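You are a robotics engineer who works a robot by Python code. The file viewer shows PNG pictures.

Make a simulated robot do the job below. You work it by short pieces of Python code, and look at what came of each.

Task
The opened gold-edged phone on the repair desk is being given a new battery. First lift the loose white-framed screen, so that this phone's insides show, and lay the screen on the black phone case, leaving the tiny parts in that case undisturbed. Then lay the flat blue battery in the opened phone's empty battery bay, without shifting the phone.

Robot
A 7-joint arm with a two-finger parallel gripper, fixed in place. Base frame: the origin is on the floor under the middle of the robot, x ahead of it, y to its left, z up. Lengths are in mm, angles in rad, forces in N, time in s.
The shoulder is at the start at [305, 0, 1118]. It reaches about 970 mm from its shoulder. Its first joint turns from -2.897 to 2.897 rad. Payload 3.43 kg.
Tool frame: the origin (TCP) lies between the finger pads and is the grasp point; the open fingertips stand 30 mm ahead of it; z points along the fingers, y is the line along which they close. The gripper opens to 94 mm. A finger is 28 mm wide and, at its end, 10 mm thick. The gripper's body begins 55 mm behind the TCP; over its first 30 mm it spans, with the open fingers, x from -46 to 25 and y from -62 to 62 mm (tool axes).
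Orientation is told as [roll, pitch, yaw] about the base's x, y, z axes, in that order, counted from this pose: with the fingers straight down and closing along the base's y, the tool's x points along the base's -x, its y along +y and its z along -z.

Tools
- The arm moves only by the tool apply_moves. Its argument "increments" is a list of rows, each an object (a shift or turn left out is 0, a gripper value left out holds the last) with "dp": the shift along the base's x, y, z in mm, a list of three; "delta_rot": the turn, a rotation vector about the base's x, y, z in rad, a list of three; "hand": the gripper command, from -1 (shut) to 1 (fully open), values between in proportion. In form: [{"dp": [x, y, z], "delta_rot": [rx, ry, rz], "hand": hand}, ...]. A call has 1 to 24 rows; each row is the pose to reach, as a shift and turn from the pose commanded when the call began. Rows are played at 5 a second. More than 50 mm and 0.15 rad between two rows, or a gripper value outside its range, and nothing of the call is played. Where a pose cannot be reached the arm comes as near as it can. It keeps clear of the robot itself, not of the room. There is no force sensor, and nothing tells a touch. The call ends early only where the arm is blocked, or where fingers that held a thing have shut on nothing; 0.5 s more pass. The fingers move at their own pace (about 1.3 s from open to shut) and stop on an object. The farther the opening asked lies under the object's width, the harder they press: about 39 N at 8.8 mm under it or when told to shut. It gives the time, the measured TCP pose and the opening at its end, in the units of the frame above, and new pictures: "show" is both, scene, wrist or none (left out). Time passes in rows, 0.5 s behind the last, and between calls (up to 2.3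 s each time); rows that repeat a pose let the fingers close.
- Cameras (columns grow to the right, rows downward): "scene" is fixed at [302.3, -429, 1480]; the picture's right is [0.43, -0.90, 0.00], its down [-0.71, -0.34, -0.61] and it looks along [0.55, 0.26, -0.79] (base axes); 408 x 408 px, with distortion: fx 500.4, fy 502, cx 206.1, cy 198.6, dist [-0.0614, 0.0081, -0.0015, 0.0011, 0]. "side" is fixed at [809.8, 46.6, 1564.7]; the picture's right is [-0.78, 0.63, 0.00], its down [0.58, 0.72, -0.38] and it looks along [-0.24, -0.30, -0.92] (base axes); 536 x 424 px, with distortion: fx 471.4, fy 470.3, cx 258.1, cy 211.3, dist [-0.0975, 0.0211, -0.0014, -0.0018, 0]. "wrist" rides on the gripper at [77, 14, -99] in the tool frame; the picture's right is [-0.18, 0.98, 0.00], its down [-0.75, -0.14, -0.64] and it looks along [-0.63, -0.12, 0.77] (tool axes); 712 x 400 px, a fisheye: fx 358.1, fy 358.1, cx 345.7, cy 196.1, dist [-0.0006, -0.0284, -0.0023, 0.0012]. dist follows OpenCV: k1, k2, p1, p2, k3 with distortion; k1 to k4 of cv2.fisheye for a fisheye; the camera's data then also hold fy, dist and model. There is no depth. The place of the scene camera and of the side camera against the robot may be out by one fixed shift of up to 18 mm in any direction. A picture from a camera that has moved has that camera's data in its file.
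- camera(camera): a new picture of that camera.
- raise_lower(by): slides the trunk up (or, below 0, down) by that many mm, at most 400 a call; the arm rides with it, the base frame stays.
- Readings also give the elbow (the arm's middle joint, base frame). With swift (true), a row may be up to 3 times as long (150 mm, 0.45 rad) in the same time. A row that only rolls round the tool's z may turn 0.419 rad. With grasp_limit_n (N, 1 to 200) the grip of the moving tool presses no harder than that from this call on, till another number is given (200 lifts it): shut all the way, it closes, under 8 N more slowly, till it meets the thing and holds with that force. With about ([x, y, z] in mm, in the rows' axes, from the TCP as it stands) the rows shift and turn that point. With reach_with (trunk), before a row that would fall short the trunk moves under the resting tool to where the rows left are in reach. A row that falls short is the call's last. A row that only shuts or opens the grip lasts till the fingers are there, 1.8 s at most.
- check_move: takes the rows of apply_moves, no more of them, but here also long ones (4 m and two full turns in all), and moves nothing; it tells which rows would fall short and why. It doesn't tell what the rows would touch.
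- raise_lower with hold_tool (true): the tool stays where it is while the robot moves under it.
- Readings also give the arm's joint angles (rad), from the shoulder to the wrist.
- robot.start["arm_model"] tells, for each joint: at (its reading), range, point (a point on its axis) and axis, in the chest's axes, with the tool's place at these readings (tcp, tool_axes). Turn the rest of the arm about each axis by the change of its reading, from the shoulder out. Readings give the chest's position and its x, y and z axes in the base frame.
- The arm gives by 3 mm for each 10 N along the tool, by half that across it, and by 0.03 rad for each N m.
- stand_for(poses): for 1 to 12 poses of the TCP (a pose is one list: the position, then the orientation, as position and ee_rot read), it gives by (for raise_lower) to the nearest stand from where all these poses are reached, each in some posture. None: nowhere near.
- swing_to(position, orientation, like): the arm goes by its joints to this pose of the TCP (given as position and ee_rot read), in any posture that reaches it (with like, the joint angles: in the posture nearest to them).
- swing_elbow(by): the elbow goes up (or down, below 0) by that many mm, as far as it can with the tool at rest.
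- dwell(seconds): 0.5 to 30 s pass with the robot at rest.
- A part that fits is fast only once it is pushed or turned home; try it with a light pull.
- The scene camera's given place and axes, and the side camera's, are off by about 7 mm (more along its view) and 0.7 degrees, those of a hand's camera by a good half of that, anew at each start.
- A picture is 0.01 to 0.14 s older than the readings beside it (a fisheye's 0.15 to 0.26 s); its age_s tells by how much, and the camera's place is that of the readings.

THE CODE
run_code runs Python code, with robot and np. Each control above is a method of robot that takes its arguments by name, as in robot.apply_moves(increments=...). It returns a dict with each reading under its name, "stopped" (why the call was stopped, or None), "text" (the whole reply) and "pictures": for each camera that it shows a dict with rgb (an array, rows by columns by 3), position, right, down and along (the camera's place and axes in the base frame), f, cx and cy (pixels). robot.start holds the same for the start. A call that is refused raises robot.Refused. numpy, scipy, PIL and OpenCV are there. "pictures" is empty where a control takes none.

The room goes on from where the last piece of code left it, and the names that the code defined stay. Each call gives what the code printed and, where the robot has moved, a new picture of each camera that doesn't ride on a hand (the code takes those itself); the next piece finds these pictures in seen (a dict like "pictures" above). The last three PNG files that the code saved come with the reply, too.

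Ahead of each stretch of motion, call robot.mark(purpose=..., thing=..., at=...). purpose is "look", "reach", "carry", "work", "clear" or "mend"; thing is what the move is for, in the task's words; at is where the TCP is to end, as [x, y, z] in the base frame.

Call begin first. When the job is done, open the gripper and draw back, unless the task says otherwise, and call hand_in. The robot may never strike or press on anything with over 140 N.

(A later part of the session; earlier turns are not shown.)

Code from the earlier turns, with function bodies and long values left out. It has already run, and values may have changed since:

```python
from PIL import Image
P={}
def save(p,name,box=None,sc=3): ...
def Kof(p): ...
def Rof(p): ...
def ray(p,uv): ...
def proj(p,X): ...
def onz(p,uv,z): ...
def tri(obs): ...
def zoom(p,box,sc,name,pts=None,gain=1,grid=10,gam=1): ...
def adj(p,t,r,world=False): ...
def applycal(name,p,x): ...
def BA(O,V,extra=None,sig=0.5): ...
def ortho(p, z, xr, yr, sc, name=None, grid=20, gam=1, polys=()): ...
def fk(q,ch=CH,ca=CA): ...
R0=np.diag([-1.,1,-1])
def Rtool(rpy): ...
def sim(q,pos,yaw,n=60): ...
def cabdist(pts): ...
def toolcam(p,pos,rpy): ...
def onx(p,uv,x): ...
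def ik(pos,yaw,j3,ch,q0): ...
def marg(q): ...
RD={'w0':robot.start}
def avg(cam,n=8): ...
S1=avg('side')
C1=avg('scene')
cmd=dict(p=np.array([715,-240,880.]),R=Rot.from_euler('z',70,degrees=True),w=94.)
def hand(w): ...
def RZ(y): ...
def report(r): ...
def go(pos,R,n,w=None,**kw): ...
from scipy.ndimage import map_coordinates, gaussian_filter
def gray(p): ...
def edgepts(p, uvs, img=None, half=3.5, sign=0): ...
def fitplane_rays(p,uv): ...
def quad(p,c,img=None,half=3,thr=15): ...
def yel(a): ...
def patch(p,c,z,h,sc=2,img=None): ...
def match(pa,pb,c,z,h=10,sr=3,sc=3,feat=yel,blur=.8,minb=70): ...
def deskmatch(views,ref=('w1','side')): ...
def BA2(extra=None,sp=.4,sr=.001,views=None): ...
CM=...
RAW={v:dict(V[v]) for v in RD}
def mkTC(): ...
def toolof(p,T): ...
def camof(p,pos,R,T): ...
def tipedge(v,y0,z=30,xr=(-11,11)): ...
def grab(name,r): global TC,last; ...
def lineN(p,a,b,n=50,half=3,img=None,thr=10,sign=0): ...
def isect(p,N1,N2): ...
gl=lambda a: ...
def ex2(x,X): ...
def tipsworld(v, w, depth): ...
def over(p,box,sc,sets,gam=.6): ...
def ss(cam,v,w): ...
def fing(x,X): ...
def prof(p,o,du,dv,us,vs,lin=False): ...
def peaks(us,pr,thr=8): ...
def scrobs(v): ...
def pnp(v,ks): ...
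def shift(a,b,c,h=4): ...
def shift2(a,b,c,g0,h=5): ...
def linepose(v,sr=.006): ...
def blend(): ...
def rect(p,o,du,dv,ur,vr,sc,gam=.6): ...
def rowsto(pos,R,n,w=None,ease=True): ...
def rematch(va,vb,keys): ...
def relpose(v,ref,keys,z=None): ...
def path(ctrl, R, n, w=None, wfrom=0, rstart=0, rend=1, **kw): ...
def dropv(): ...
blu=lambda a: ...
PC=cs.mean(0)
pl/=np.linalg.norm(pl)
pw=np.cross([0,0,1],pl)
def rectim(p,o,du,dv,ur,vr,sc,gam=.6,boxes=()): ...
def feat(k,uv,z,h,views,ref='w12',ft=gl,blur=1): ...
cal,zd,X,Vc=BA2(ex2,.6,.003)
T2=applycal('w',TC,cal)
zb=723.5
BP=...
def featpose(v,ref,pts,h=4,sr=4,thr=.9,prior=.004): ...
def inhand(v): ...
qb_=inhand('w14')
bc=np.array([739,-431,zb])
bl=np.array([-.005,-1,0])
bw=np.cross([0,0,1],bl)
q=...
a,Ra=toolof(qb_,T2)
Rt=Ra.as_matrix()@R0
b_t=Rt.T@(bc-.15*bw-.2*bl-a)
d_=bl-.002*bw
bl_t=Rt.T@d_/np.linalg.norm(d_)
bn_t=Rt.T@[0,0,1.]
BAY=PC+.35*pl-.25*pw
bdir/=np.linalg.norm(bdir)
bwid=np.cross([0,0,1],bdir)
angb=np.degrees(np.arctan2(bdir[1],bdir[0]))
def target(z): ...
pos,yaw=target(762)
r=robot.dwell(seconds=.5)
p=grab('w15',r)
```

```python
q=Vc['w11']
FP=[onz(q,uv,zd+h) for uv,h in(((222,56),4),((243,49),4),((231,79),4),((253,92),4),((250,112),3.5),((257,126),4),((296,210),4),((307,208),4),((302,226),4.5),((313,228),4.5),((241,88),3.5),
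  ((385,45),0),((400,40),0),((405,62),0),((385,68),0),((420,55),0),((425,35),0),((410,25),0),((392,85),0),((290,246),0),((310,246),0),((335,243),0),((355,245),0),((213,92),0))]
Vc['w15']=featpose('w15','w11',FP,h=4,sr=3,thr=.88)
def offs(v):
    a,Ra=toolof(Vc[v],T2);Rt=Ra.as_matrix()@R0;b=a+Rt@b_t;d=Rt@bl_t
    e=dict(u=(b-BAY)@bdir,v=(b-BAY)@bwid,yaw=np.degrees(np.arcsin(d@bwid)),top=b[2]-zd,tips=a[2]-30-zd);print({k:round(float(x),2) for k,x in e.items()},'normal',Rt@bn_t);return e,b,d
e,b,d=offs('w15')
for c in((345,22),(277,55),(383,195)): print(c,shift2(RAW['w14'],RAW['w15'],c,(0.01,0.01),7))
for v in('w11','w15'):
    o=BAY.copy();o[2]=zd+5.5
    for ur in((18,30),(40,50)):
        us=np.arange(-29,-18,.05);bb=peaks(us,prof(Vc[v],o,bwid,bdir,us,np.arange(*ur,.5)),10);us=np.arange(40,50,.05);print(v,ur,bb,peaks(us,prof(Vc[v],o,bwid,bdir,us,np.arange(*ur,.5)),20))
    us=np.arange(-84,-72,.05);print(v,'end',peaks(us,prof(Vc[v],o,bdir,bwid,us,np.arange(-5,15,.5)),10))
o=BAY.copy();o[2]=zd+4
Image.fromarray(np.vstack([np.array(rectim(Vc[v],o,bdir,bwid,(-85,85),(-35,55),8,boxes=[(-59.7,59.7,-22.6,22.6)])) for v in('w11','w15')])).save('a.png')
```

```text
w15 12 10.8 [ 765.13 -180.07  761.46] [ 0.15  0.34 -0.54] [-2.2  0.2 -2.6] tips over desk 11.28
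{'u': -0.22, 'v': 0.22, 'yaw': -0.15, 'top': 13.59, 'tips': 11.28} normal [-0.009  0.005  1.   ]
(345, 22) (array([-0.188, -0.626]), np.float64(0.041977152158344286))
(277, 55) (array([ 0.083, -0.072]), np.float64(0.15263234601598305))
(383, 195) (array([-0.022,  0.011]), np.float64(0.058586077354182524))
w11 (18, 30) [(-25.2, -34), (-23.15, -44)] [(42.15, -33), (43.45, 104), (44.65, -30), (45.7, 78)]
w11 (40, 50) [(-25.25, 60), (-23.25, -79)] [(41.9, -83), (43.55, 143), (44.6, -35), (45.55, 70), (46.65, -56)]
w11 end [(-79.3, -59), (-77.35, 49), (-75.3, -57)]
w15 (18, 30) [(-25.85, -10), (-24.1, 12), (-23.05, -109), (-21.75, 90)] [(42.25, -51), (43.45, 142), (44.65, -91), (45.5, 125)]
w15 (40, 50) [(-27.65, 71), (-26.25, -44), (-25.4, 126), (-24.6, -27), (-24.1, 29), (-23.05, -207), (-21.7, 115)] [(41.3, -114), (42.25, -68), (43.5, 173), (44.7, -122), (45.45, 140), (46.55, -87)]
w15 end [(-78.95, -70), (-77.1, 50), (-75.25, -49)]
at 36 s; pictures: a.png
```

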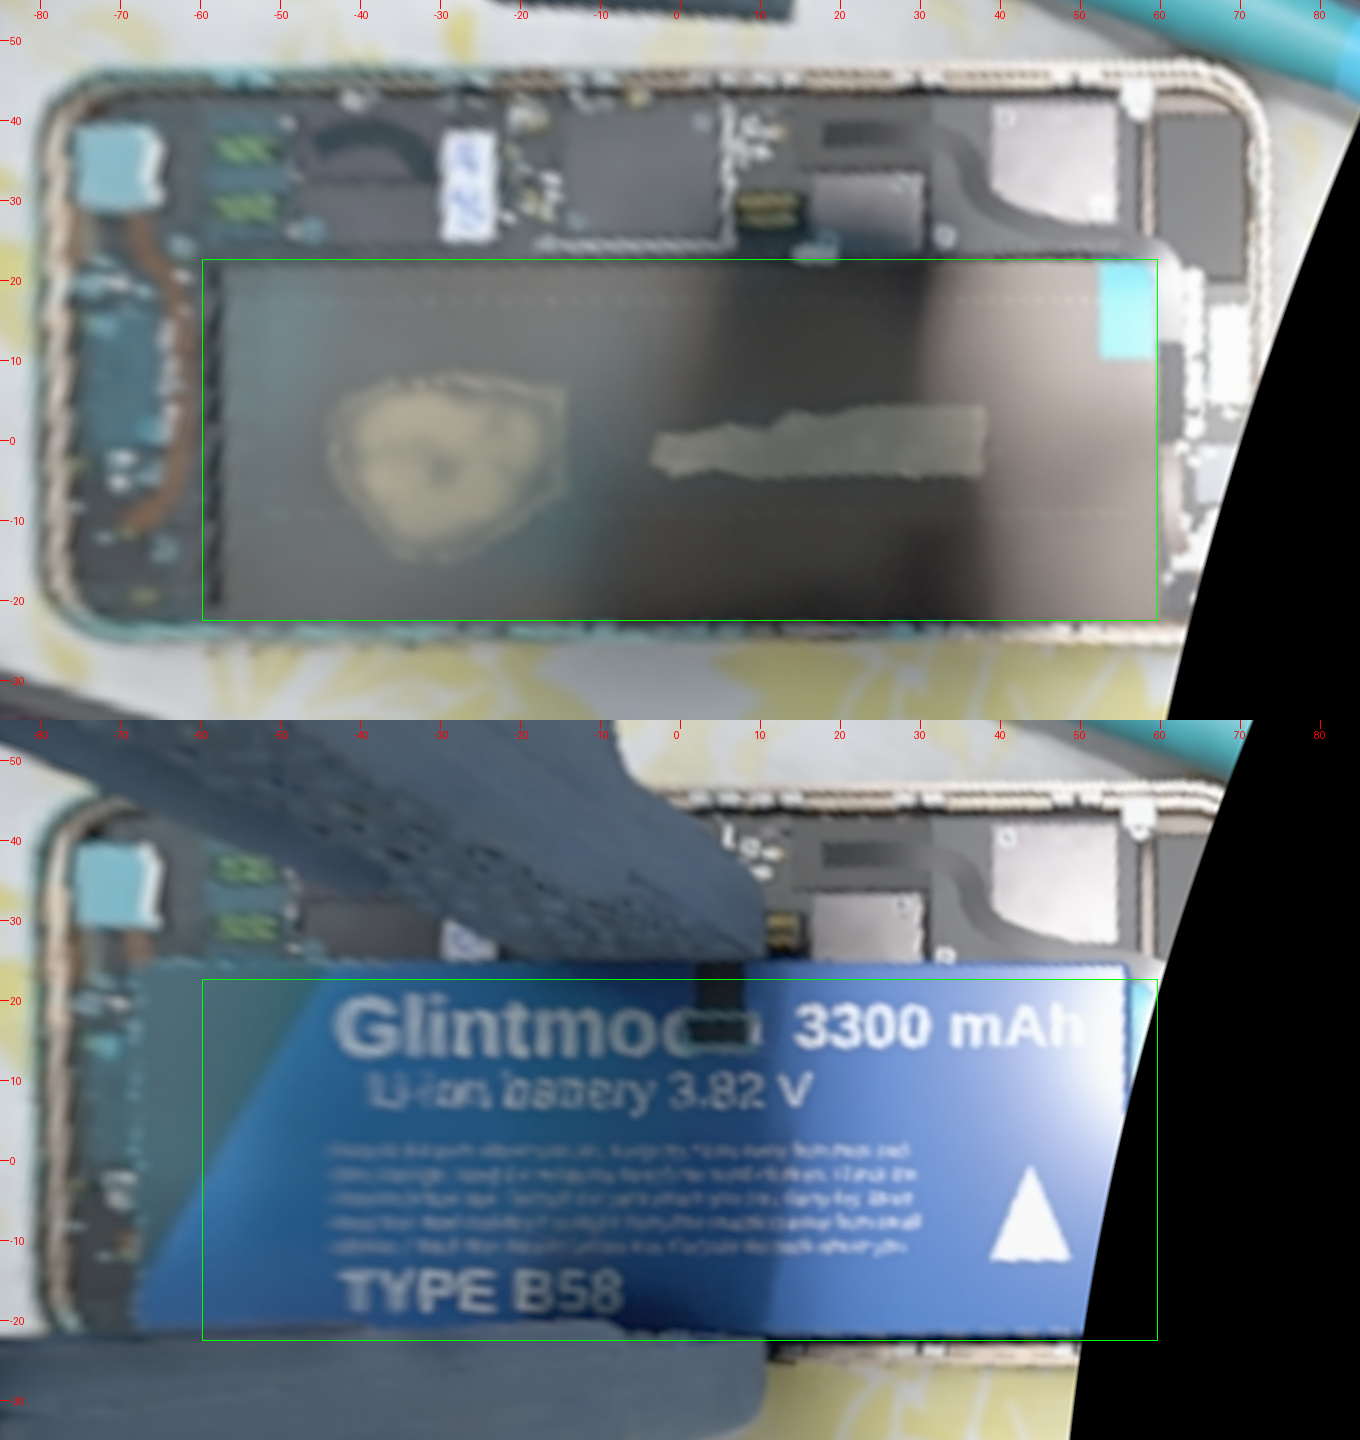

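```python
pos=cmd['p']+.2*bdir-.6*bwid+[0,0,-6.2];yaw+=.15
r=go(pos,yaw,4)
r=robot.dwell(seconds=.5);report(r);print(r['chest axes'],RD['w15']['chest axes'])
p=grab('w16',r);dropv();zoom(p,(170,0,450,270),5,'b.png',gam=.7)
Vc['w16']=featpose('w16','w11',FP,h=4,sr=3,thr=.88);offs('w16')
Vc['w16']=featpose('w16','w15',FP,h=4,sr=3,thr=.95);e,b,d=offs('w16')
for c in((345,22),(277,55),(383,195)): print(c,shift2(RAW['w15'],RAW['w16'],c,(0.01,0.01),7))
for v in('w16',):
    o=BAY.copy();o[2]=zd+4.3
    for ur in((18,30),(40,50)):
        us=np.arange(-29,-18,.05);bb=peaks(us,prof(Vc[v],o,bwid,bdir,us,np.arange(*ur,.5)),10);print(v,ur,bb)
rectim(Vc['w16'],o,bdir,bwid,(-85,85),(-35,55),8,boxes=[(-59.7,59.7,-23.1,22.3)]).save('a.png')
```

```text
t 36.8 stop None pos [764.6, -180.1, 757.1] rot [0.003, 0.001, 1.892] w 43.0 q [-0.565, 0.696, 1.59, 1.539, 2.449, 1.531, 0.251] elbow [546.9, 102.6, 1006.8] chest [316.5, -0.1, 1316.0] cab 150
t 37.3 stop None pos [764.5, -180.1, 757.1] rot [0.003, 0.001, 1.892] w 43.0 q [-0.565, 0.696, 1.59, 1.539, 2.449, 1.531, 0.251] elbow [546.9, 102.6, 1006.8] chest [316.5, -0.1, 1316.0] cab 150
[[1.0, 0.0, -0.0078], [0.0, 1.0, -0.0001], [0.0078, 0.0001, 1.0]] [[1.0, 0.0, -0.0078], [0.0, 1.0, -0.0001], [0.0078, 0.0001, 1.0]]
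w16 12 13.0 [ 764.53 -180.92  755.83] [ 0.06 -0.15  0.03] [-5.   7.   6.1] tips over desk 5.65
{'u': 0.43, 'v': -0.82, 'yaw': 0.5, 'top': 7.96, 'tips': 5.65} normal [-0.002  0.008  1.   ]
w16 8 4.6 [ 764.37 -181.05  755.94] [-0.1  -0.27  0.14] [-3.   2.4  4.1] tips over desk 5.76
{'u': 0.49, 'v': -0.87, 'yaw': 0.39, 'top': 8.07, 'tips': 5.76} normal [-0.006  0.006  1.   ]
(345, 22) (array([ 0.018, -0.01 ]), np.float64(0.007662182825032422))
(277, 55) (array([0.006, 0.001]), np.float64(0.014748622097070105))
(383, 195) (array([ 0.003, -0.008]), np.float64(0.024162657772669533))
w16 (18, 30) [(-24.2, 28), (-23.2, -121), (-22.3, 78)]
w16 (40, 50) [(-26.35, -43), (-25.5, 128), (-24.25, 54), (-23.15, -250), (-22.15, 124)]
at 37 s; pictures: scene, side, b.png, a.png
```

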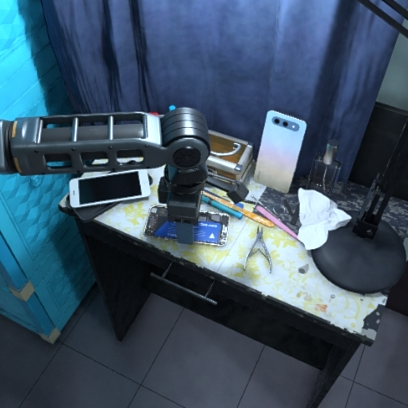

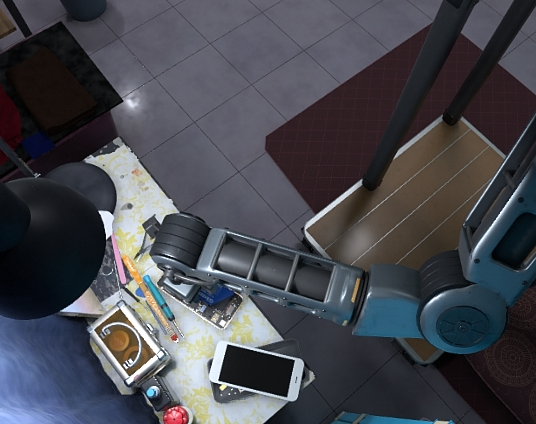

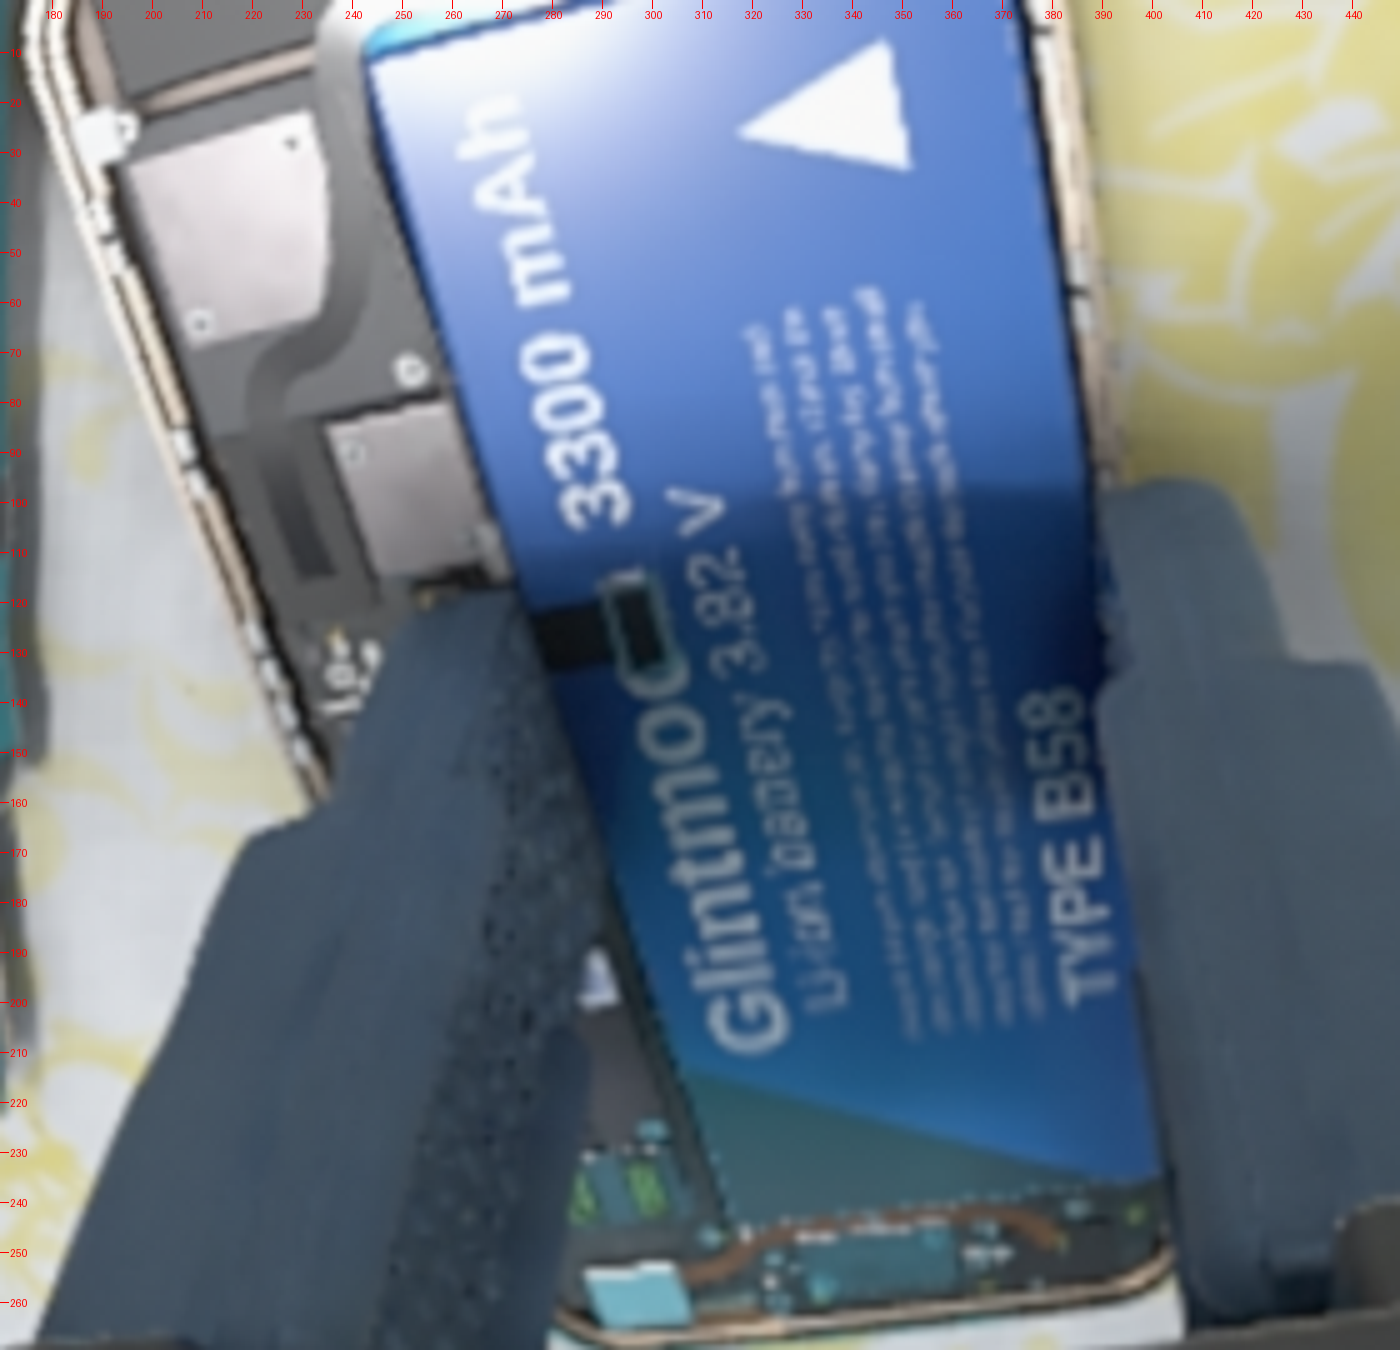

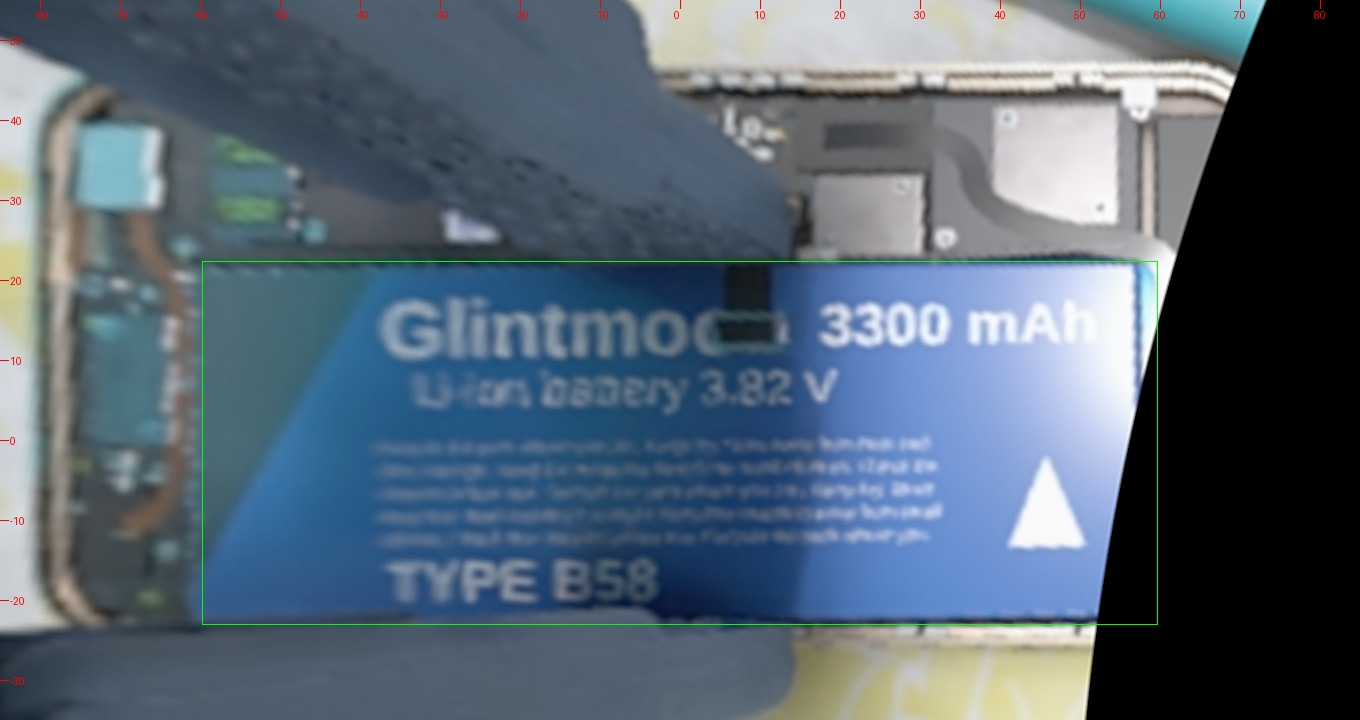

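```python
pos=cmd['p']+.4*bwid+[0,0,-.3];yaw-=.3
r=go(pos,yaw,2)
r=robot.dwell(seconds=.5);report(r);print(r['chest axes'])
p=grab('w17',r);dropv();zoom(p,(170,0,450,270),5,'b.png',gam=.7)
Vc['w17']=featpose('w17','w11',FP,h=4,sr=3,thr=.88);offs('w17')
q1=featpose('w17','w16',FP[11:],h=4,sr=3,thr=.95);q2=featpose('w17','w16',FP[:11],h=4,sr=3,thr=.95)
Vc['w17']=featpose('w17','w16',FP,h=4,sr=3,thr=.95);e,b,d=offs('w17')
for c in((345,22),(277,55),(383,195)): print(c,shift2(RAW['w15'],RAW['w17'],c,(0.01,0.01),7))
for ur in((18,30),(40,50)):
    us=np.arange(-29,-18,.05);print(ur,peaks(us,prof(Vc['w17'],o,bwid,bdir,us,np.arange(*ur,.5)),10))
```

```text
t 37.9 stop None pos [766.5, -180.0, 755.2] rot [0.005, 0.0, 1.882] w 43.0 q [-0.562, 0.7, 1.59, 1.536, 2.445, 1.527, 0.26] elbow [546.0, 105.3, 1006.8] chest [316.5, -0.2, 1316.0] cab 150
t 38.4 stop None pos [766.5, -179.9, 755.2] rot [0.005, 0.0, 1.882] w 43.0 q [-0.562, 0.7, 1.59, 1.536, 2.445, 1.527, 0.26] elbow [546.0, 105.3, 1006.8] chest [316.5, -0.1, 1316.0] cab 150
[[1.0, 0.0, -0.0078], [0.0, 1.0, -0.0001], [0.0078, 0.0001, 1.0]]
w17 14 21.1 [ 765.59 -181.08  755.77] [ 0.74 -0.42  0.27] [-2.4  5.1  1.6] tips over desk 5.6
{'u': 0.84, 'v': 0.22, 'yaw': -0.06, 'top': 7.91, 'tips': 5.6} normal [-0.004  0.005  1.   ]
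w17 7 23.1 [ 765.12 -180.88  755.56] [ 0.27 -0.23  0.06] [-0.6  9.  10.6] tips over desk 5.38
w17 3 0.9 [ 765.43 -181.28  755.74] [ 0.58 -0.62  0.24] [ 0.3 -0.1  0.6] tips over desk 5.56
w17 10 31.5 [ 765.57 -181.3   756.05] [ 0.72 -0.64  0.55] [-0.8  6.9  2.4] tips over desk 5.88
{'u': 0.99, 'v': 0.1, 'yaw': -0.01, 'top': 8.19, 'tips': 5.88} normal [-0.002  0.003  1.   ]
(345, 22) (array([-0.003, -0.009]), np.float64(0.006964766752250067))
(277, 55) (array([0.001, 0.001]), np.float64(0.01183398439190825))
(383, 195) (array([-0.002, -0.003]), np.float64(0.025594670536489388))
(18, 30) [(-24.3, 36), (-23.25, -114), (-21.6, 69)]
(40, 50) [(-26.35, -30), (-25.5, 113), (-24.75, -13), (-24.25, 64), (-23.2, -223), (-22.3, 16), (-21.25, 74)]
at 38 s; pictures: scene, side, b.png
```

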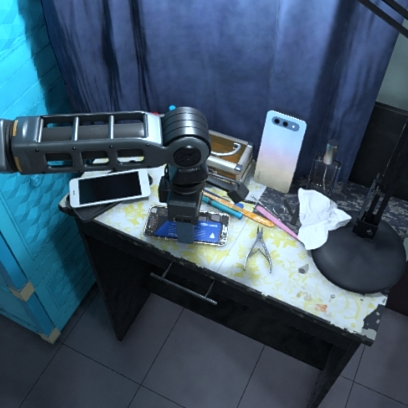

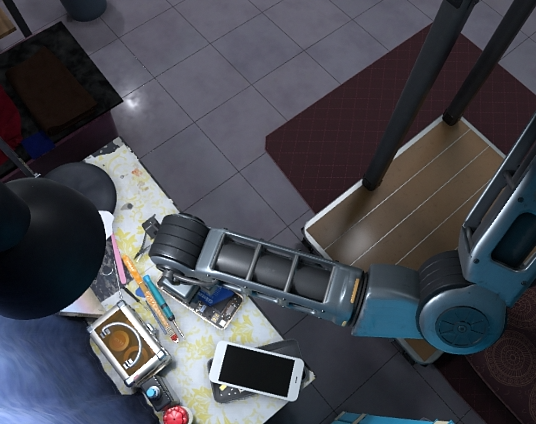

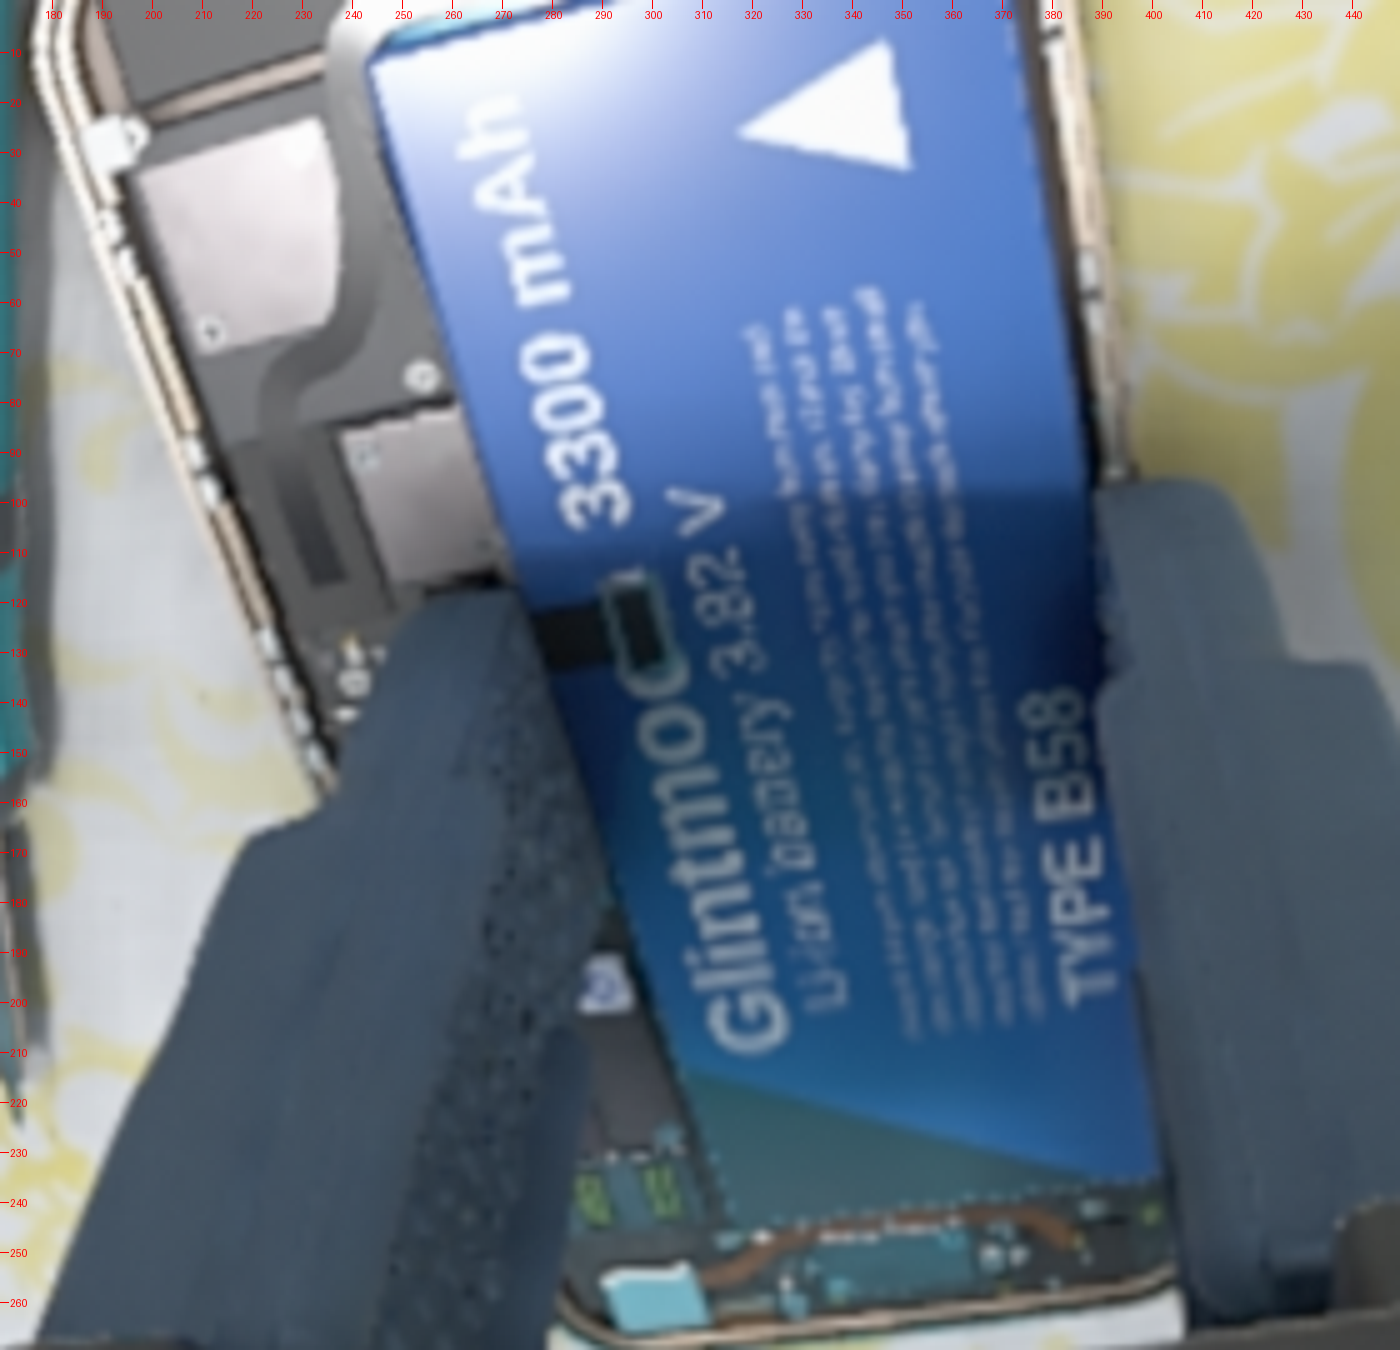

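```python
robot.mark(purpose='clear',thing="flat blue battery in the battery bay",at=[755,-205,810])
r=robot.apply_moves(increments=[dict(hand=hand(50))]);report(r);cmd['w']=50
p=grab('w18',r);dropv();zoom(p,(170,0,450,270),5,'b.png',gam=.7)
Vc['w18']=featpose('w18','w11',FP,h=4,sr=3,thr=.88)
rectim(Vc['w18'],o,bdir,bwid,(-85,85),(-35,55),8,boxes=[(-59.7,59.7,-23.1,22.3)]).save('a.png')
```

```text
t 38.9 stop None pos [766.6, -179.5, 755.0] rot [0.007, 0.0, 1.882] w 49.7 q [-0.562, 0.7, 1.59, 1.534, 2.443, 1.527, 0.262] elbow [546.0, 105.3, 1006.8] chest [316.4, -0.1, 1316.0] cab 150
w18 14 20.5 [ 765.54 -180.92  755.61] [ 0.69 -0.26  0.11] [-3.1  4.6  1.2] tips over desk 5.43
at 39 s; pictures: scene, side, b.png, a.png
```

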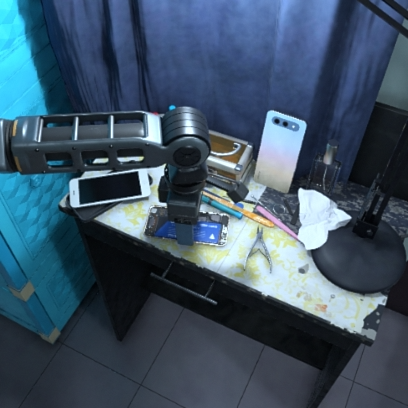

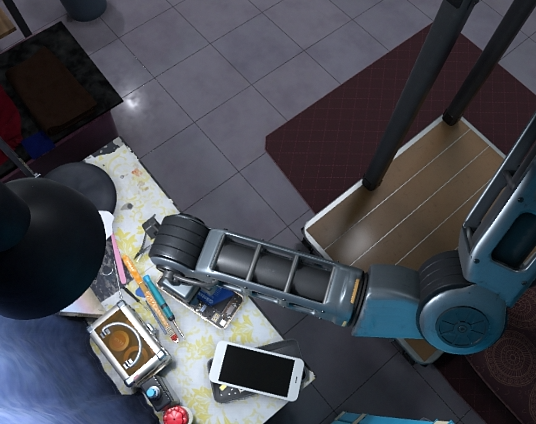

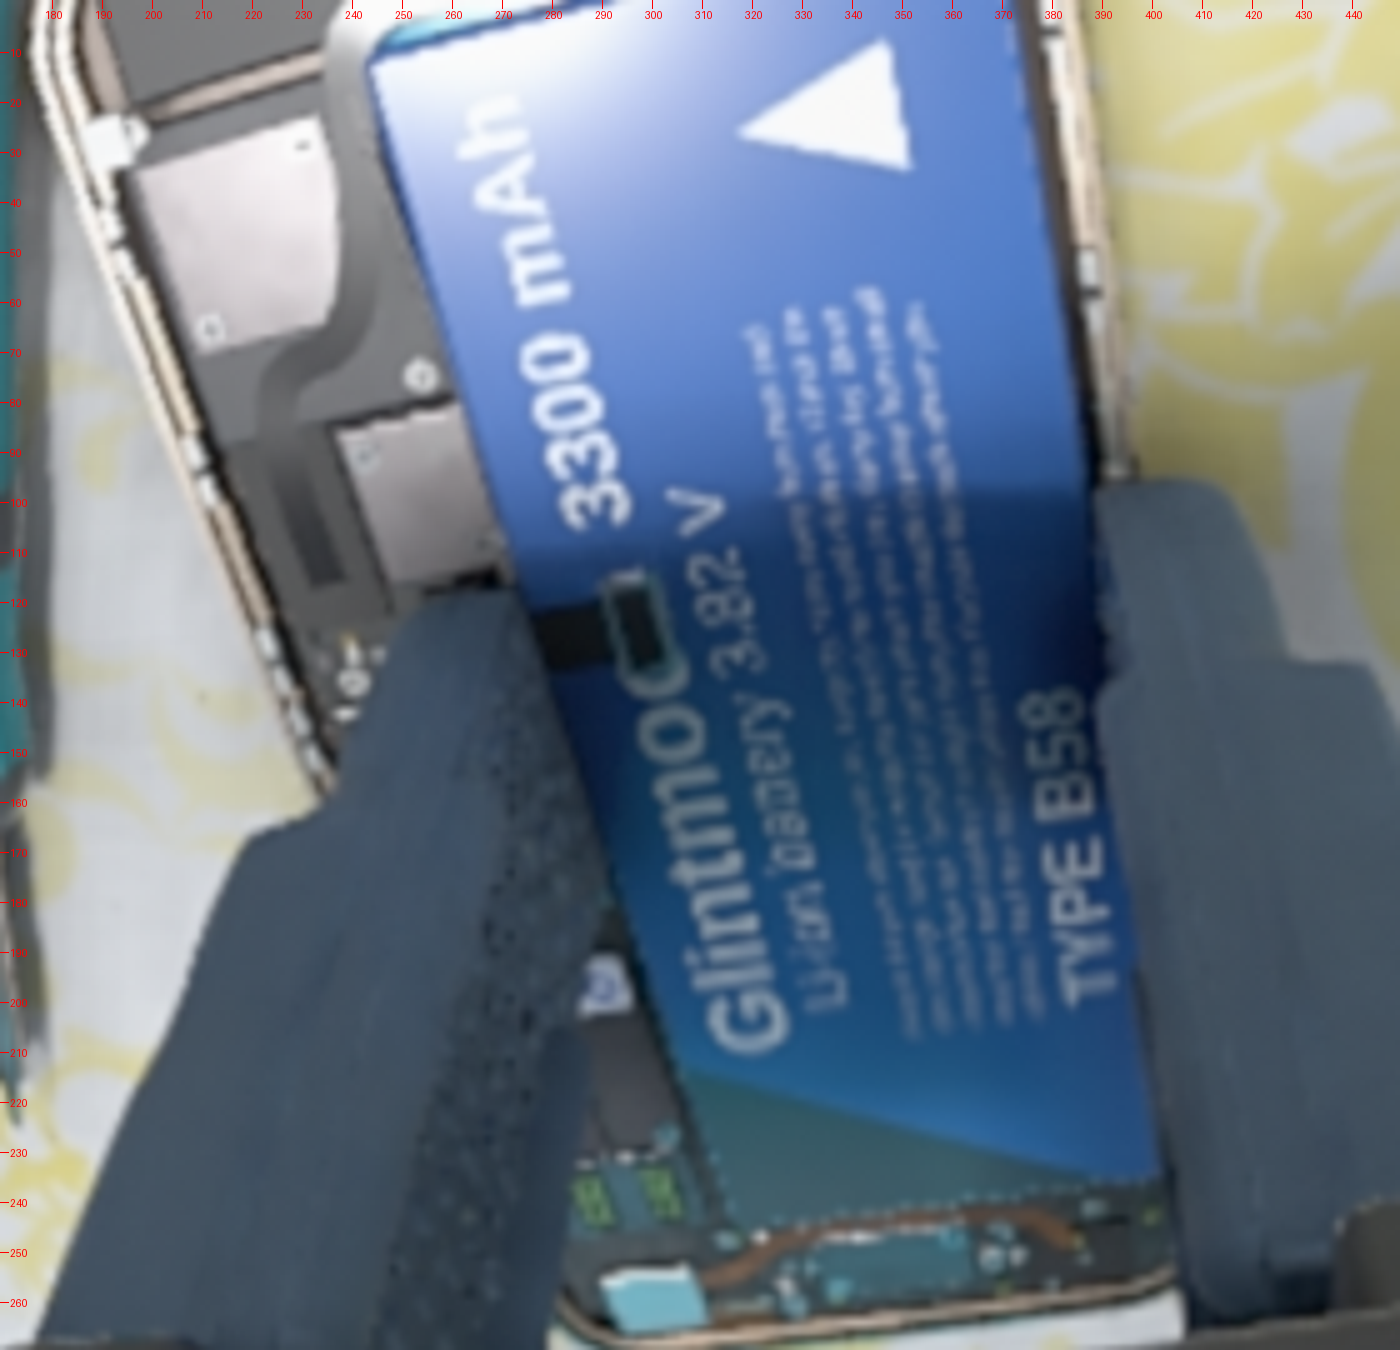

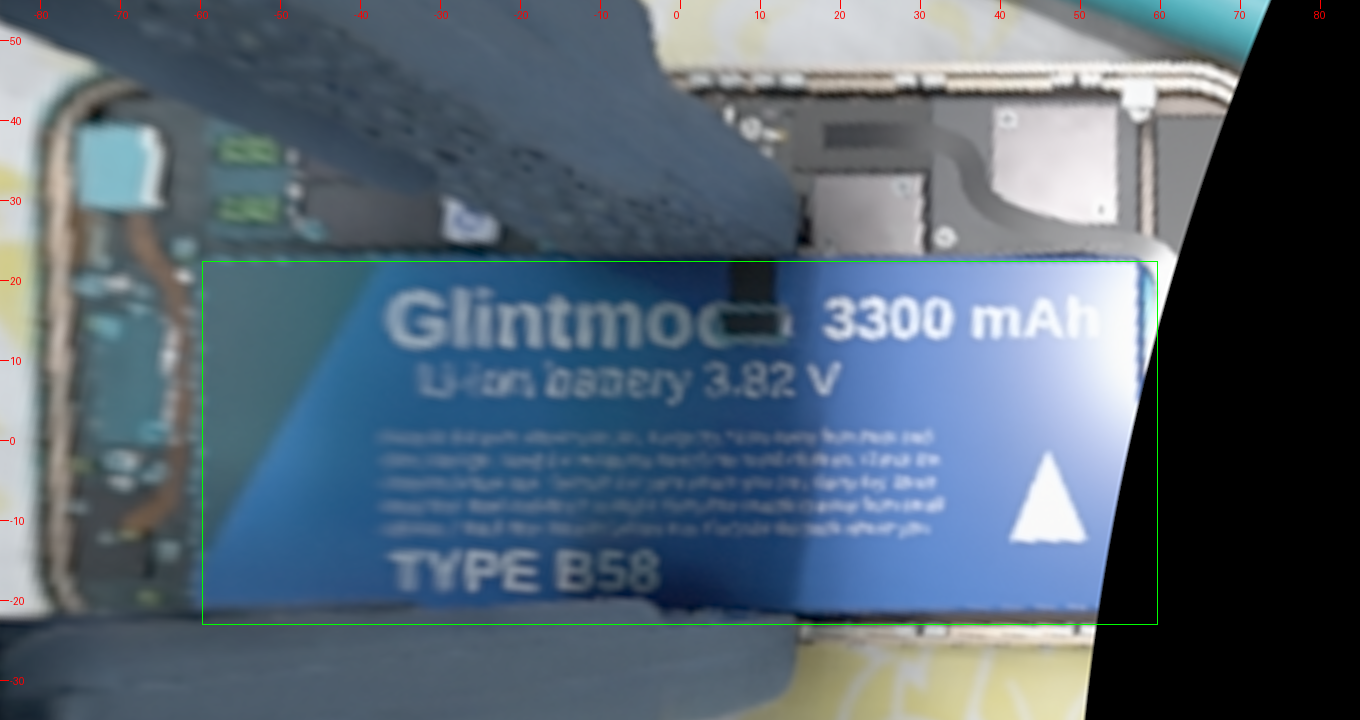

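```python
c0=cmd['p']
r=path([c0+[0,0,15],c0+[0,0,32],[760,-198,800]],106,7,w=94,wfrom=3,rstart=.3)
r=robot.dwell(seconds=.5);report(r)
p=grab('w19',r);dropv();zoom(p,(200,0,450,250),6,'b.png',gam=.8)
Vc['w19']=featpose('w19','w11',FP,h=4,sr=3,thr=.88)
rectim(Vc['w19'],o,bdir,bwid,(-85,85),(-35,55),8,boxes=[(-59.7,59.7,-23.1,22.3)]).save('a.png')
```

```text
t 40.6 stop None pos [759.7, -198.5, 799.5] rot [0.001, 0.001, 1.852] w 93.7 q [-0.534, 0.73, 1.555, 1.635, 2.416, 1.625, 0.222] elbow [555.0, 105.4, 1017.8] chest [316.5, -0.2, 1316.1] cab 146
t 41.1 stop None pos [759.8, -198.2, 799.4] rot [0.001, 0.001, 1.852] w 93.7 q [-0.534, 0.73, 1.555, 1.634, 2.416, 1.625, 0.222] elbow [555.0, 105.4, 1017.8] chest [316.5, -0.2, 1316.1] cab 146
w19 17 21.5 [ 760.17 -198.05  800.84] [ 0.17 -0.05  0.84] [-7.5  4.1  3.9] tips over desk 50.66
at 41 s; pictures: scene, side, b.png, a.png
```

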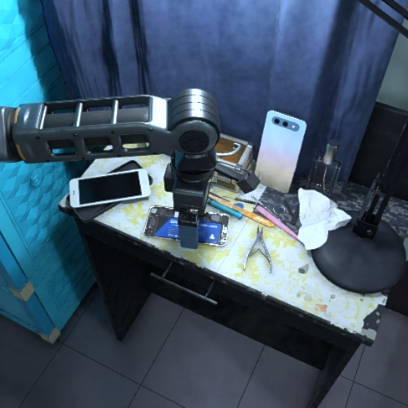

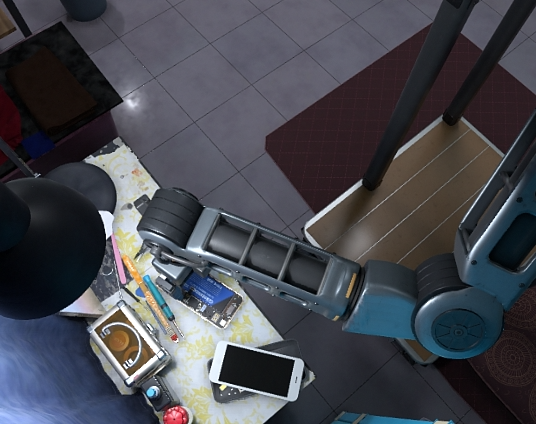

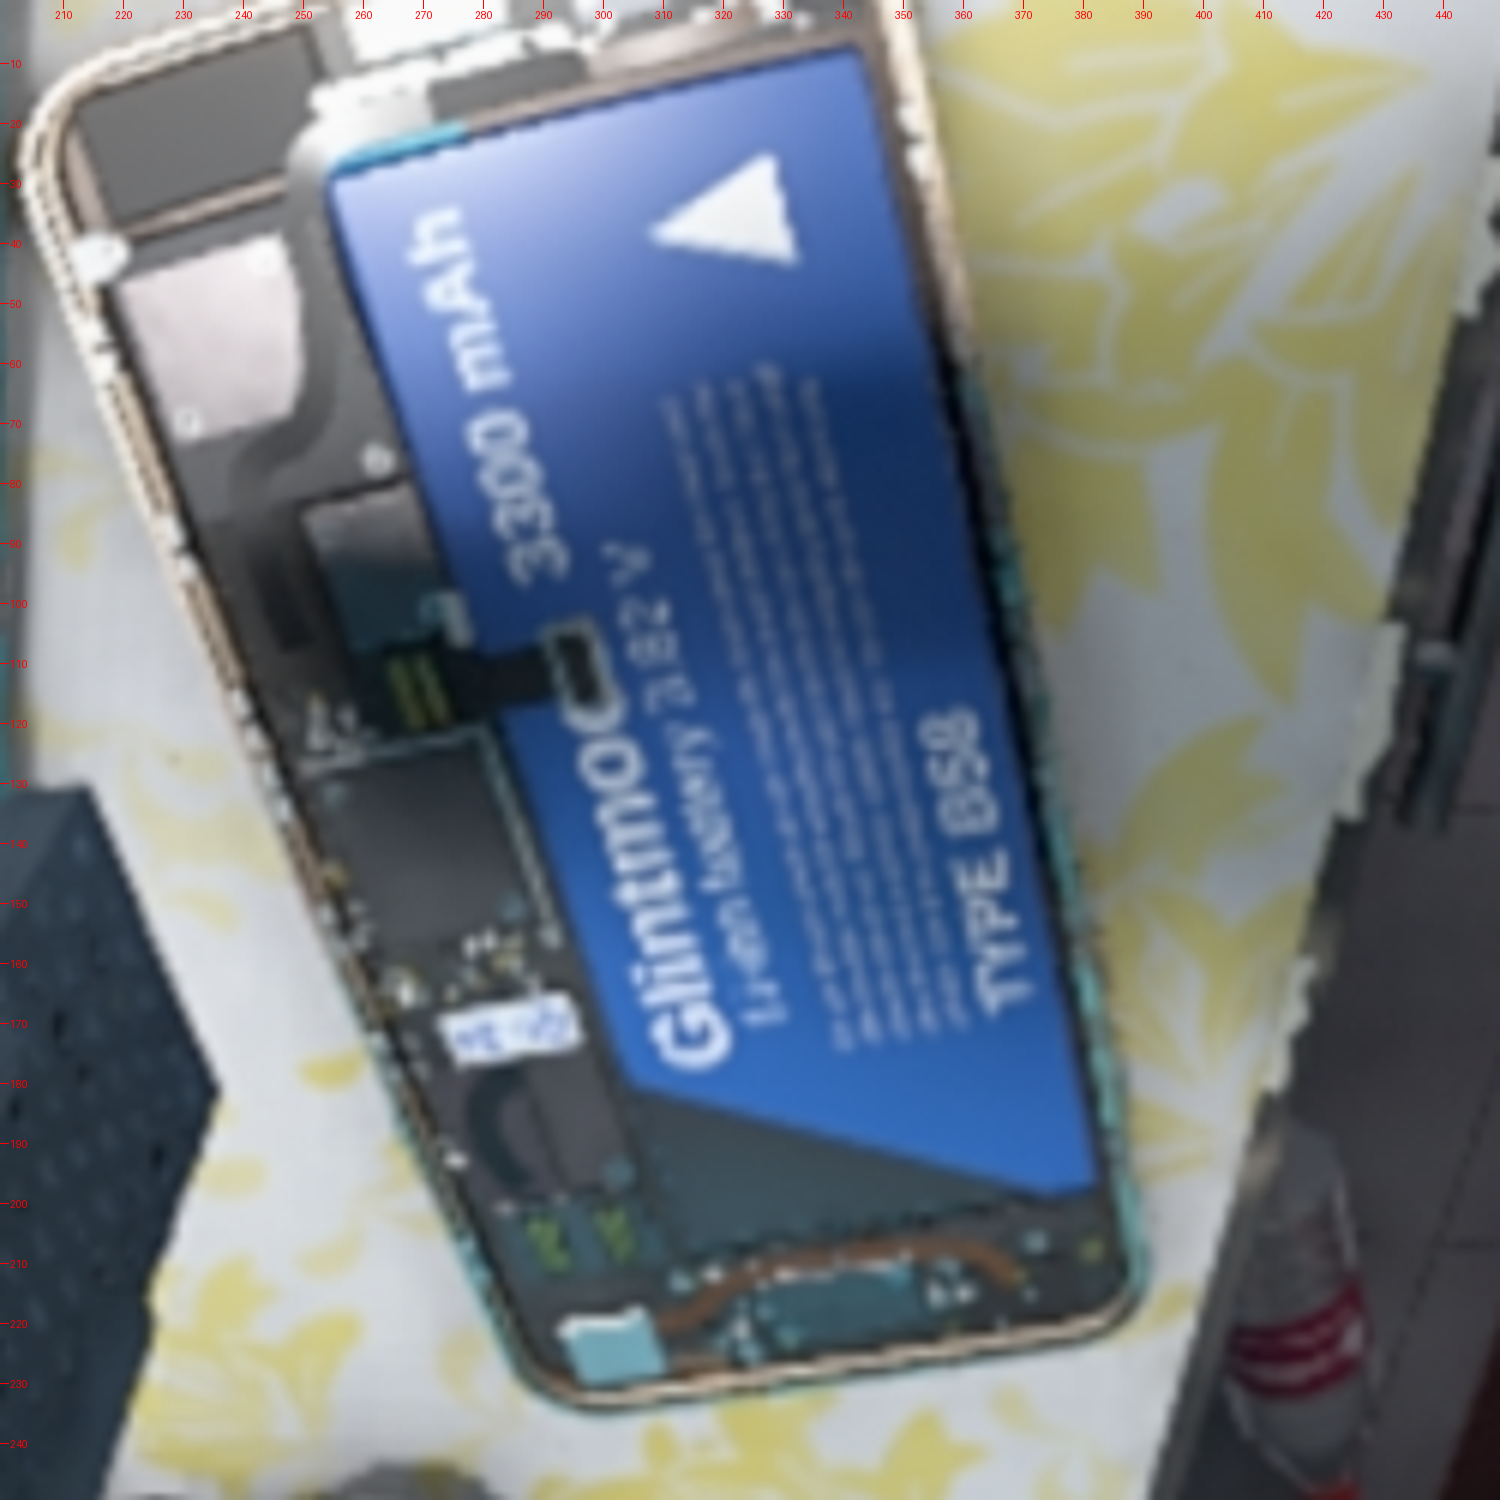

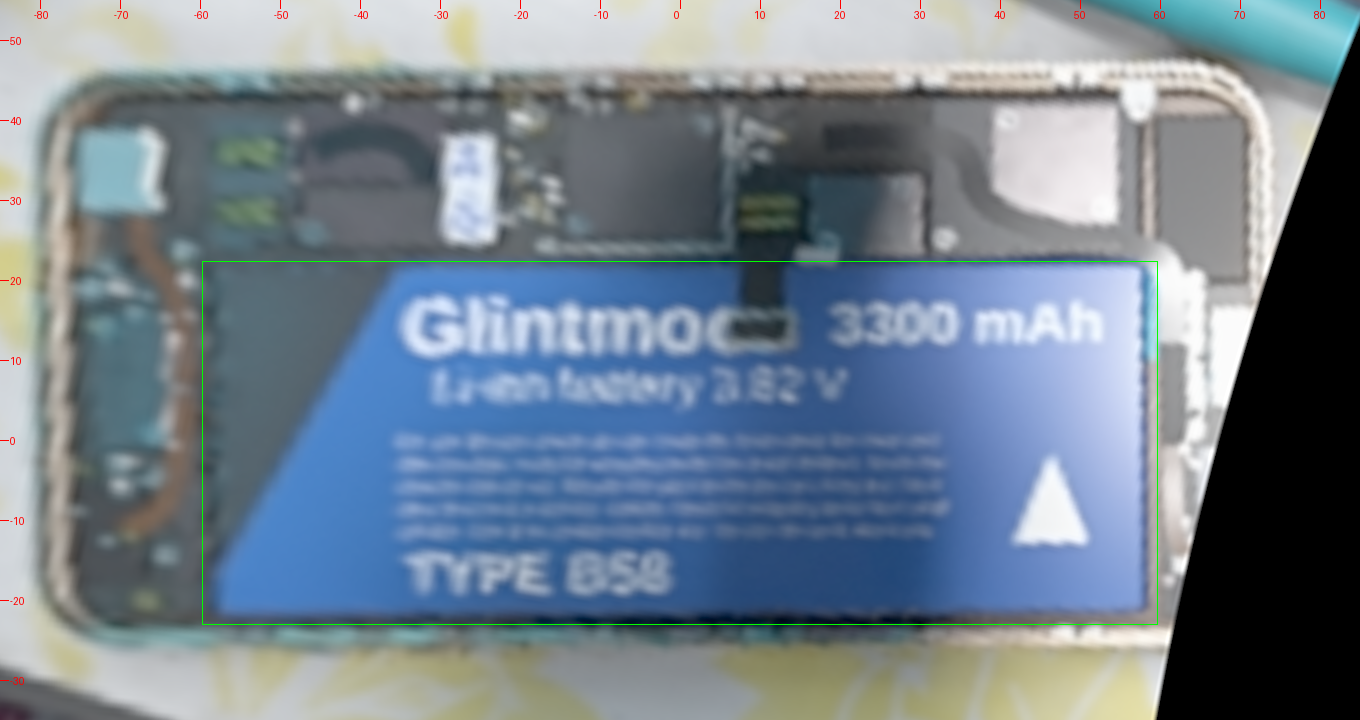

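```python
Cf=applycal('scene',avg('scene'),cal);Sf=applycal('side',avg('side'),cal)
for u,v,h in((46,-9,7),(46,14,5),(26,14,5),(-28,13,6),(-27,-15,5),(28,-6,7)):
    z=zd+4.4;uv=proj(Vc['w19'],np.r_[(BAY+u*bdir+v*bwid)[:2],z])
    for it in range(2):
        c=onz(Vc['w19'],uv,z);obs=[(Vc['w19'],uv)]
        for q in(Cf,Sf):
            m=match(Vc['w19'],q,c,z,h=h,sr=3,sc=4,feat=lambda a:gl(a)-gaussian_filter(gl(a),16),blur=1,minb=0)
            if m is not None and m[1]>.8: obs.append((q,proj(q,m[0])))
        if len(obs)>1: z=tri(obs)[0][2]
    print(u,v,len(obs),round(z-zd,1))
q=Vc['w19']
us=np.arange(-62,-53,.05);print(peaks(us,prof(q,o,bdir,bwid,us,np.arange(-20,-18,.25)),8));us=np.arange(54,62,.05);print(peaks(us,prof(q,o,bdir,bwid,us,np.arange(-18,5,.5)),15))
for ur in((-33,-22),(36,50)):
    us=np.arange(19,25,.05);a=peaks(us,prof(q,o,bwid,bdir,us,np.arange(*ur,.5)),8);us=np.arange(-25,-20,.05);print(a,peaks(us,prof(q,o,bwid,bdir,us,np.arange(*ur,.5)),8))
```

```text
46 -9 2 4.7
46 14 2 1.9
26 14 2 5.5
-28 13 3 4.8
-27 -15 3 4.7
28 -6 1 4.4
[(-57.45, 23)]
[(57.55, -110), (58.55, 87), (59.65, -34), (60.6, 39)]
[(21.75, -29), (24.7, 70)] [(-23.5, -45), (-21.65, 27)]
[(21.95, -83), (23.2, 51)] [(-23.45, -91), (-21.05, 30)]
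at 41 s; pictures: none, as the robot has not moved
```

```python
robot.mark(purpose='clear',thing='opened phone with the battery laid in',at=[665,-275,905])
r=go([665,-275,905],106,8)
Se=avg('side');Ce=avg('scene')
for k,x in {'phone far home':[820,-229,723],'shield':[812,-213,724],'phone far mid':[806,-170,724],'case corner':[860,-5,727],'screwdriver':[840,-190,728],'pliers':[785,-315,723],'parts':[838,0,722]}.items():
    print(k,'side',shift(S1,Se,proj(Vc['side'],x),3),'scene',shift(C1,Ce,proj(Vc['scene'],x),3))
a=[np.array(over(p,(80,140,330,424),3,[],.8)) for p in(P['side'],Se)];Image.fromarray(np.hstack(a)).save('a.png')
a=[np.array(over(p,(195,325,325,415),6,[],.7)) for p in(S1,Se)];Image.fromarray(np.hstack(a)).save('b.png')
over(Ce,(50,100,408,350),4,[],.9).save('c.png')
```

```text
t 43.2 stop None pos [665.7, -274.1, 905.8] rot [0.001, -0.001, 1.852] w 93.7 q [-0.374, 0.935, 1.646, 1.958, 2.197, 1.738, -0.265] elbow [616.8, 81.1, 1077.9] chest [316.5, -0.3, 1316.3] cab 154
phone far home side [-0.03  0.01] scene [-2.4   1.39]
shield side [-0.07  0.18] scene [-0.96 -0.15]
phone far mid side [-0.07  0.  ] scene [-4.67  1.31]
case corner side [-0.24  0.02] scene [-0.03 -0.04]
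screwdriver side [-0.01 -0.02] scene [-1.83  0.58]
pliers side [0.   0.01] scene [-0.    0.01]
parts side [-0.    0.09] scene [-0.03 -1.23]
at 43 s; pictures: scene, side, a.png, b.png, c.png
```

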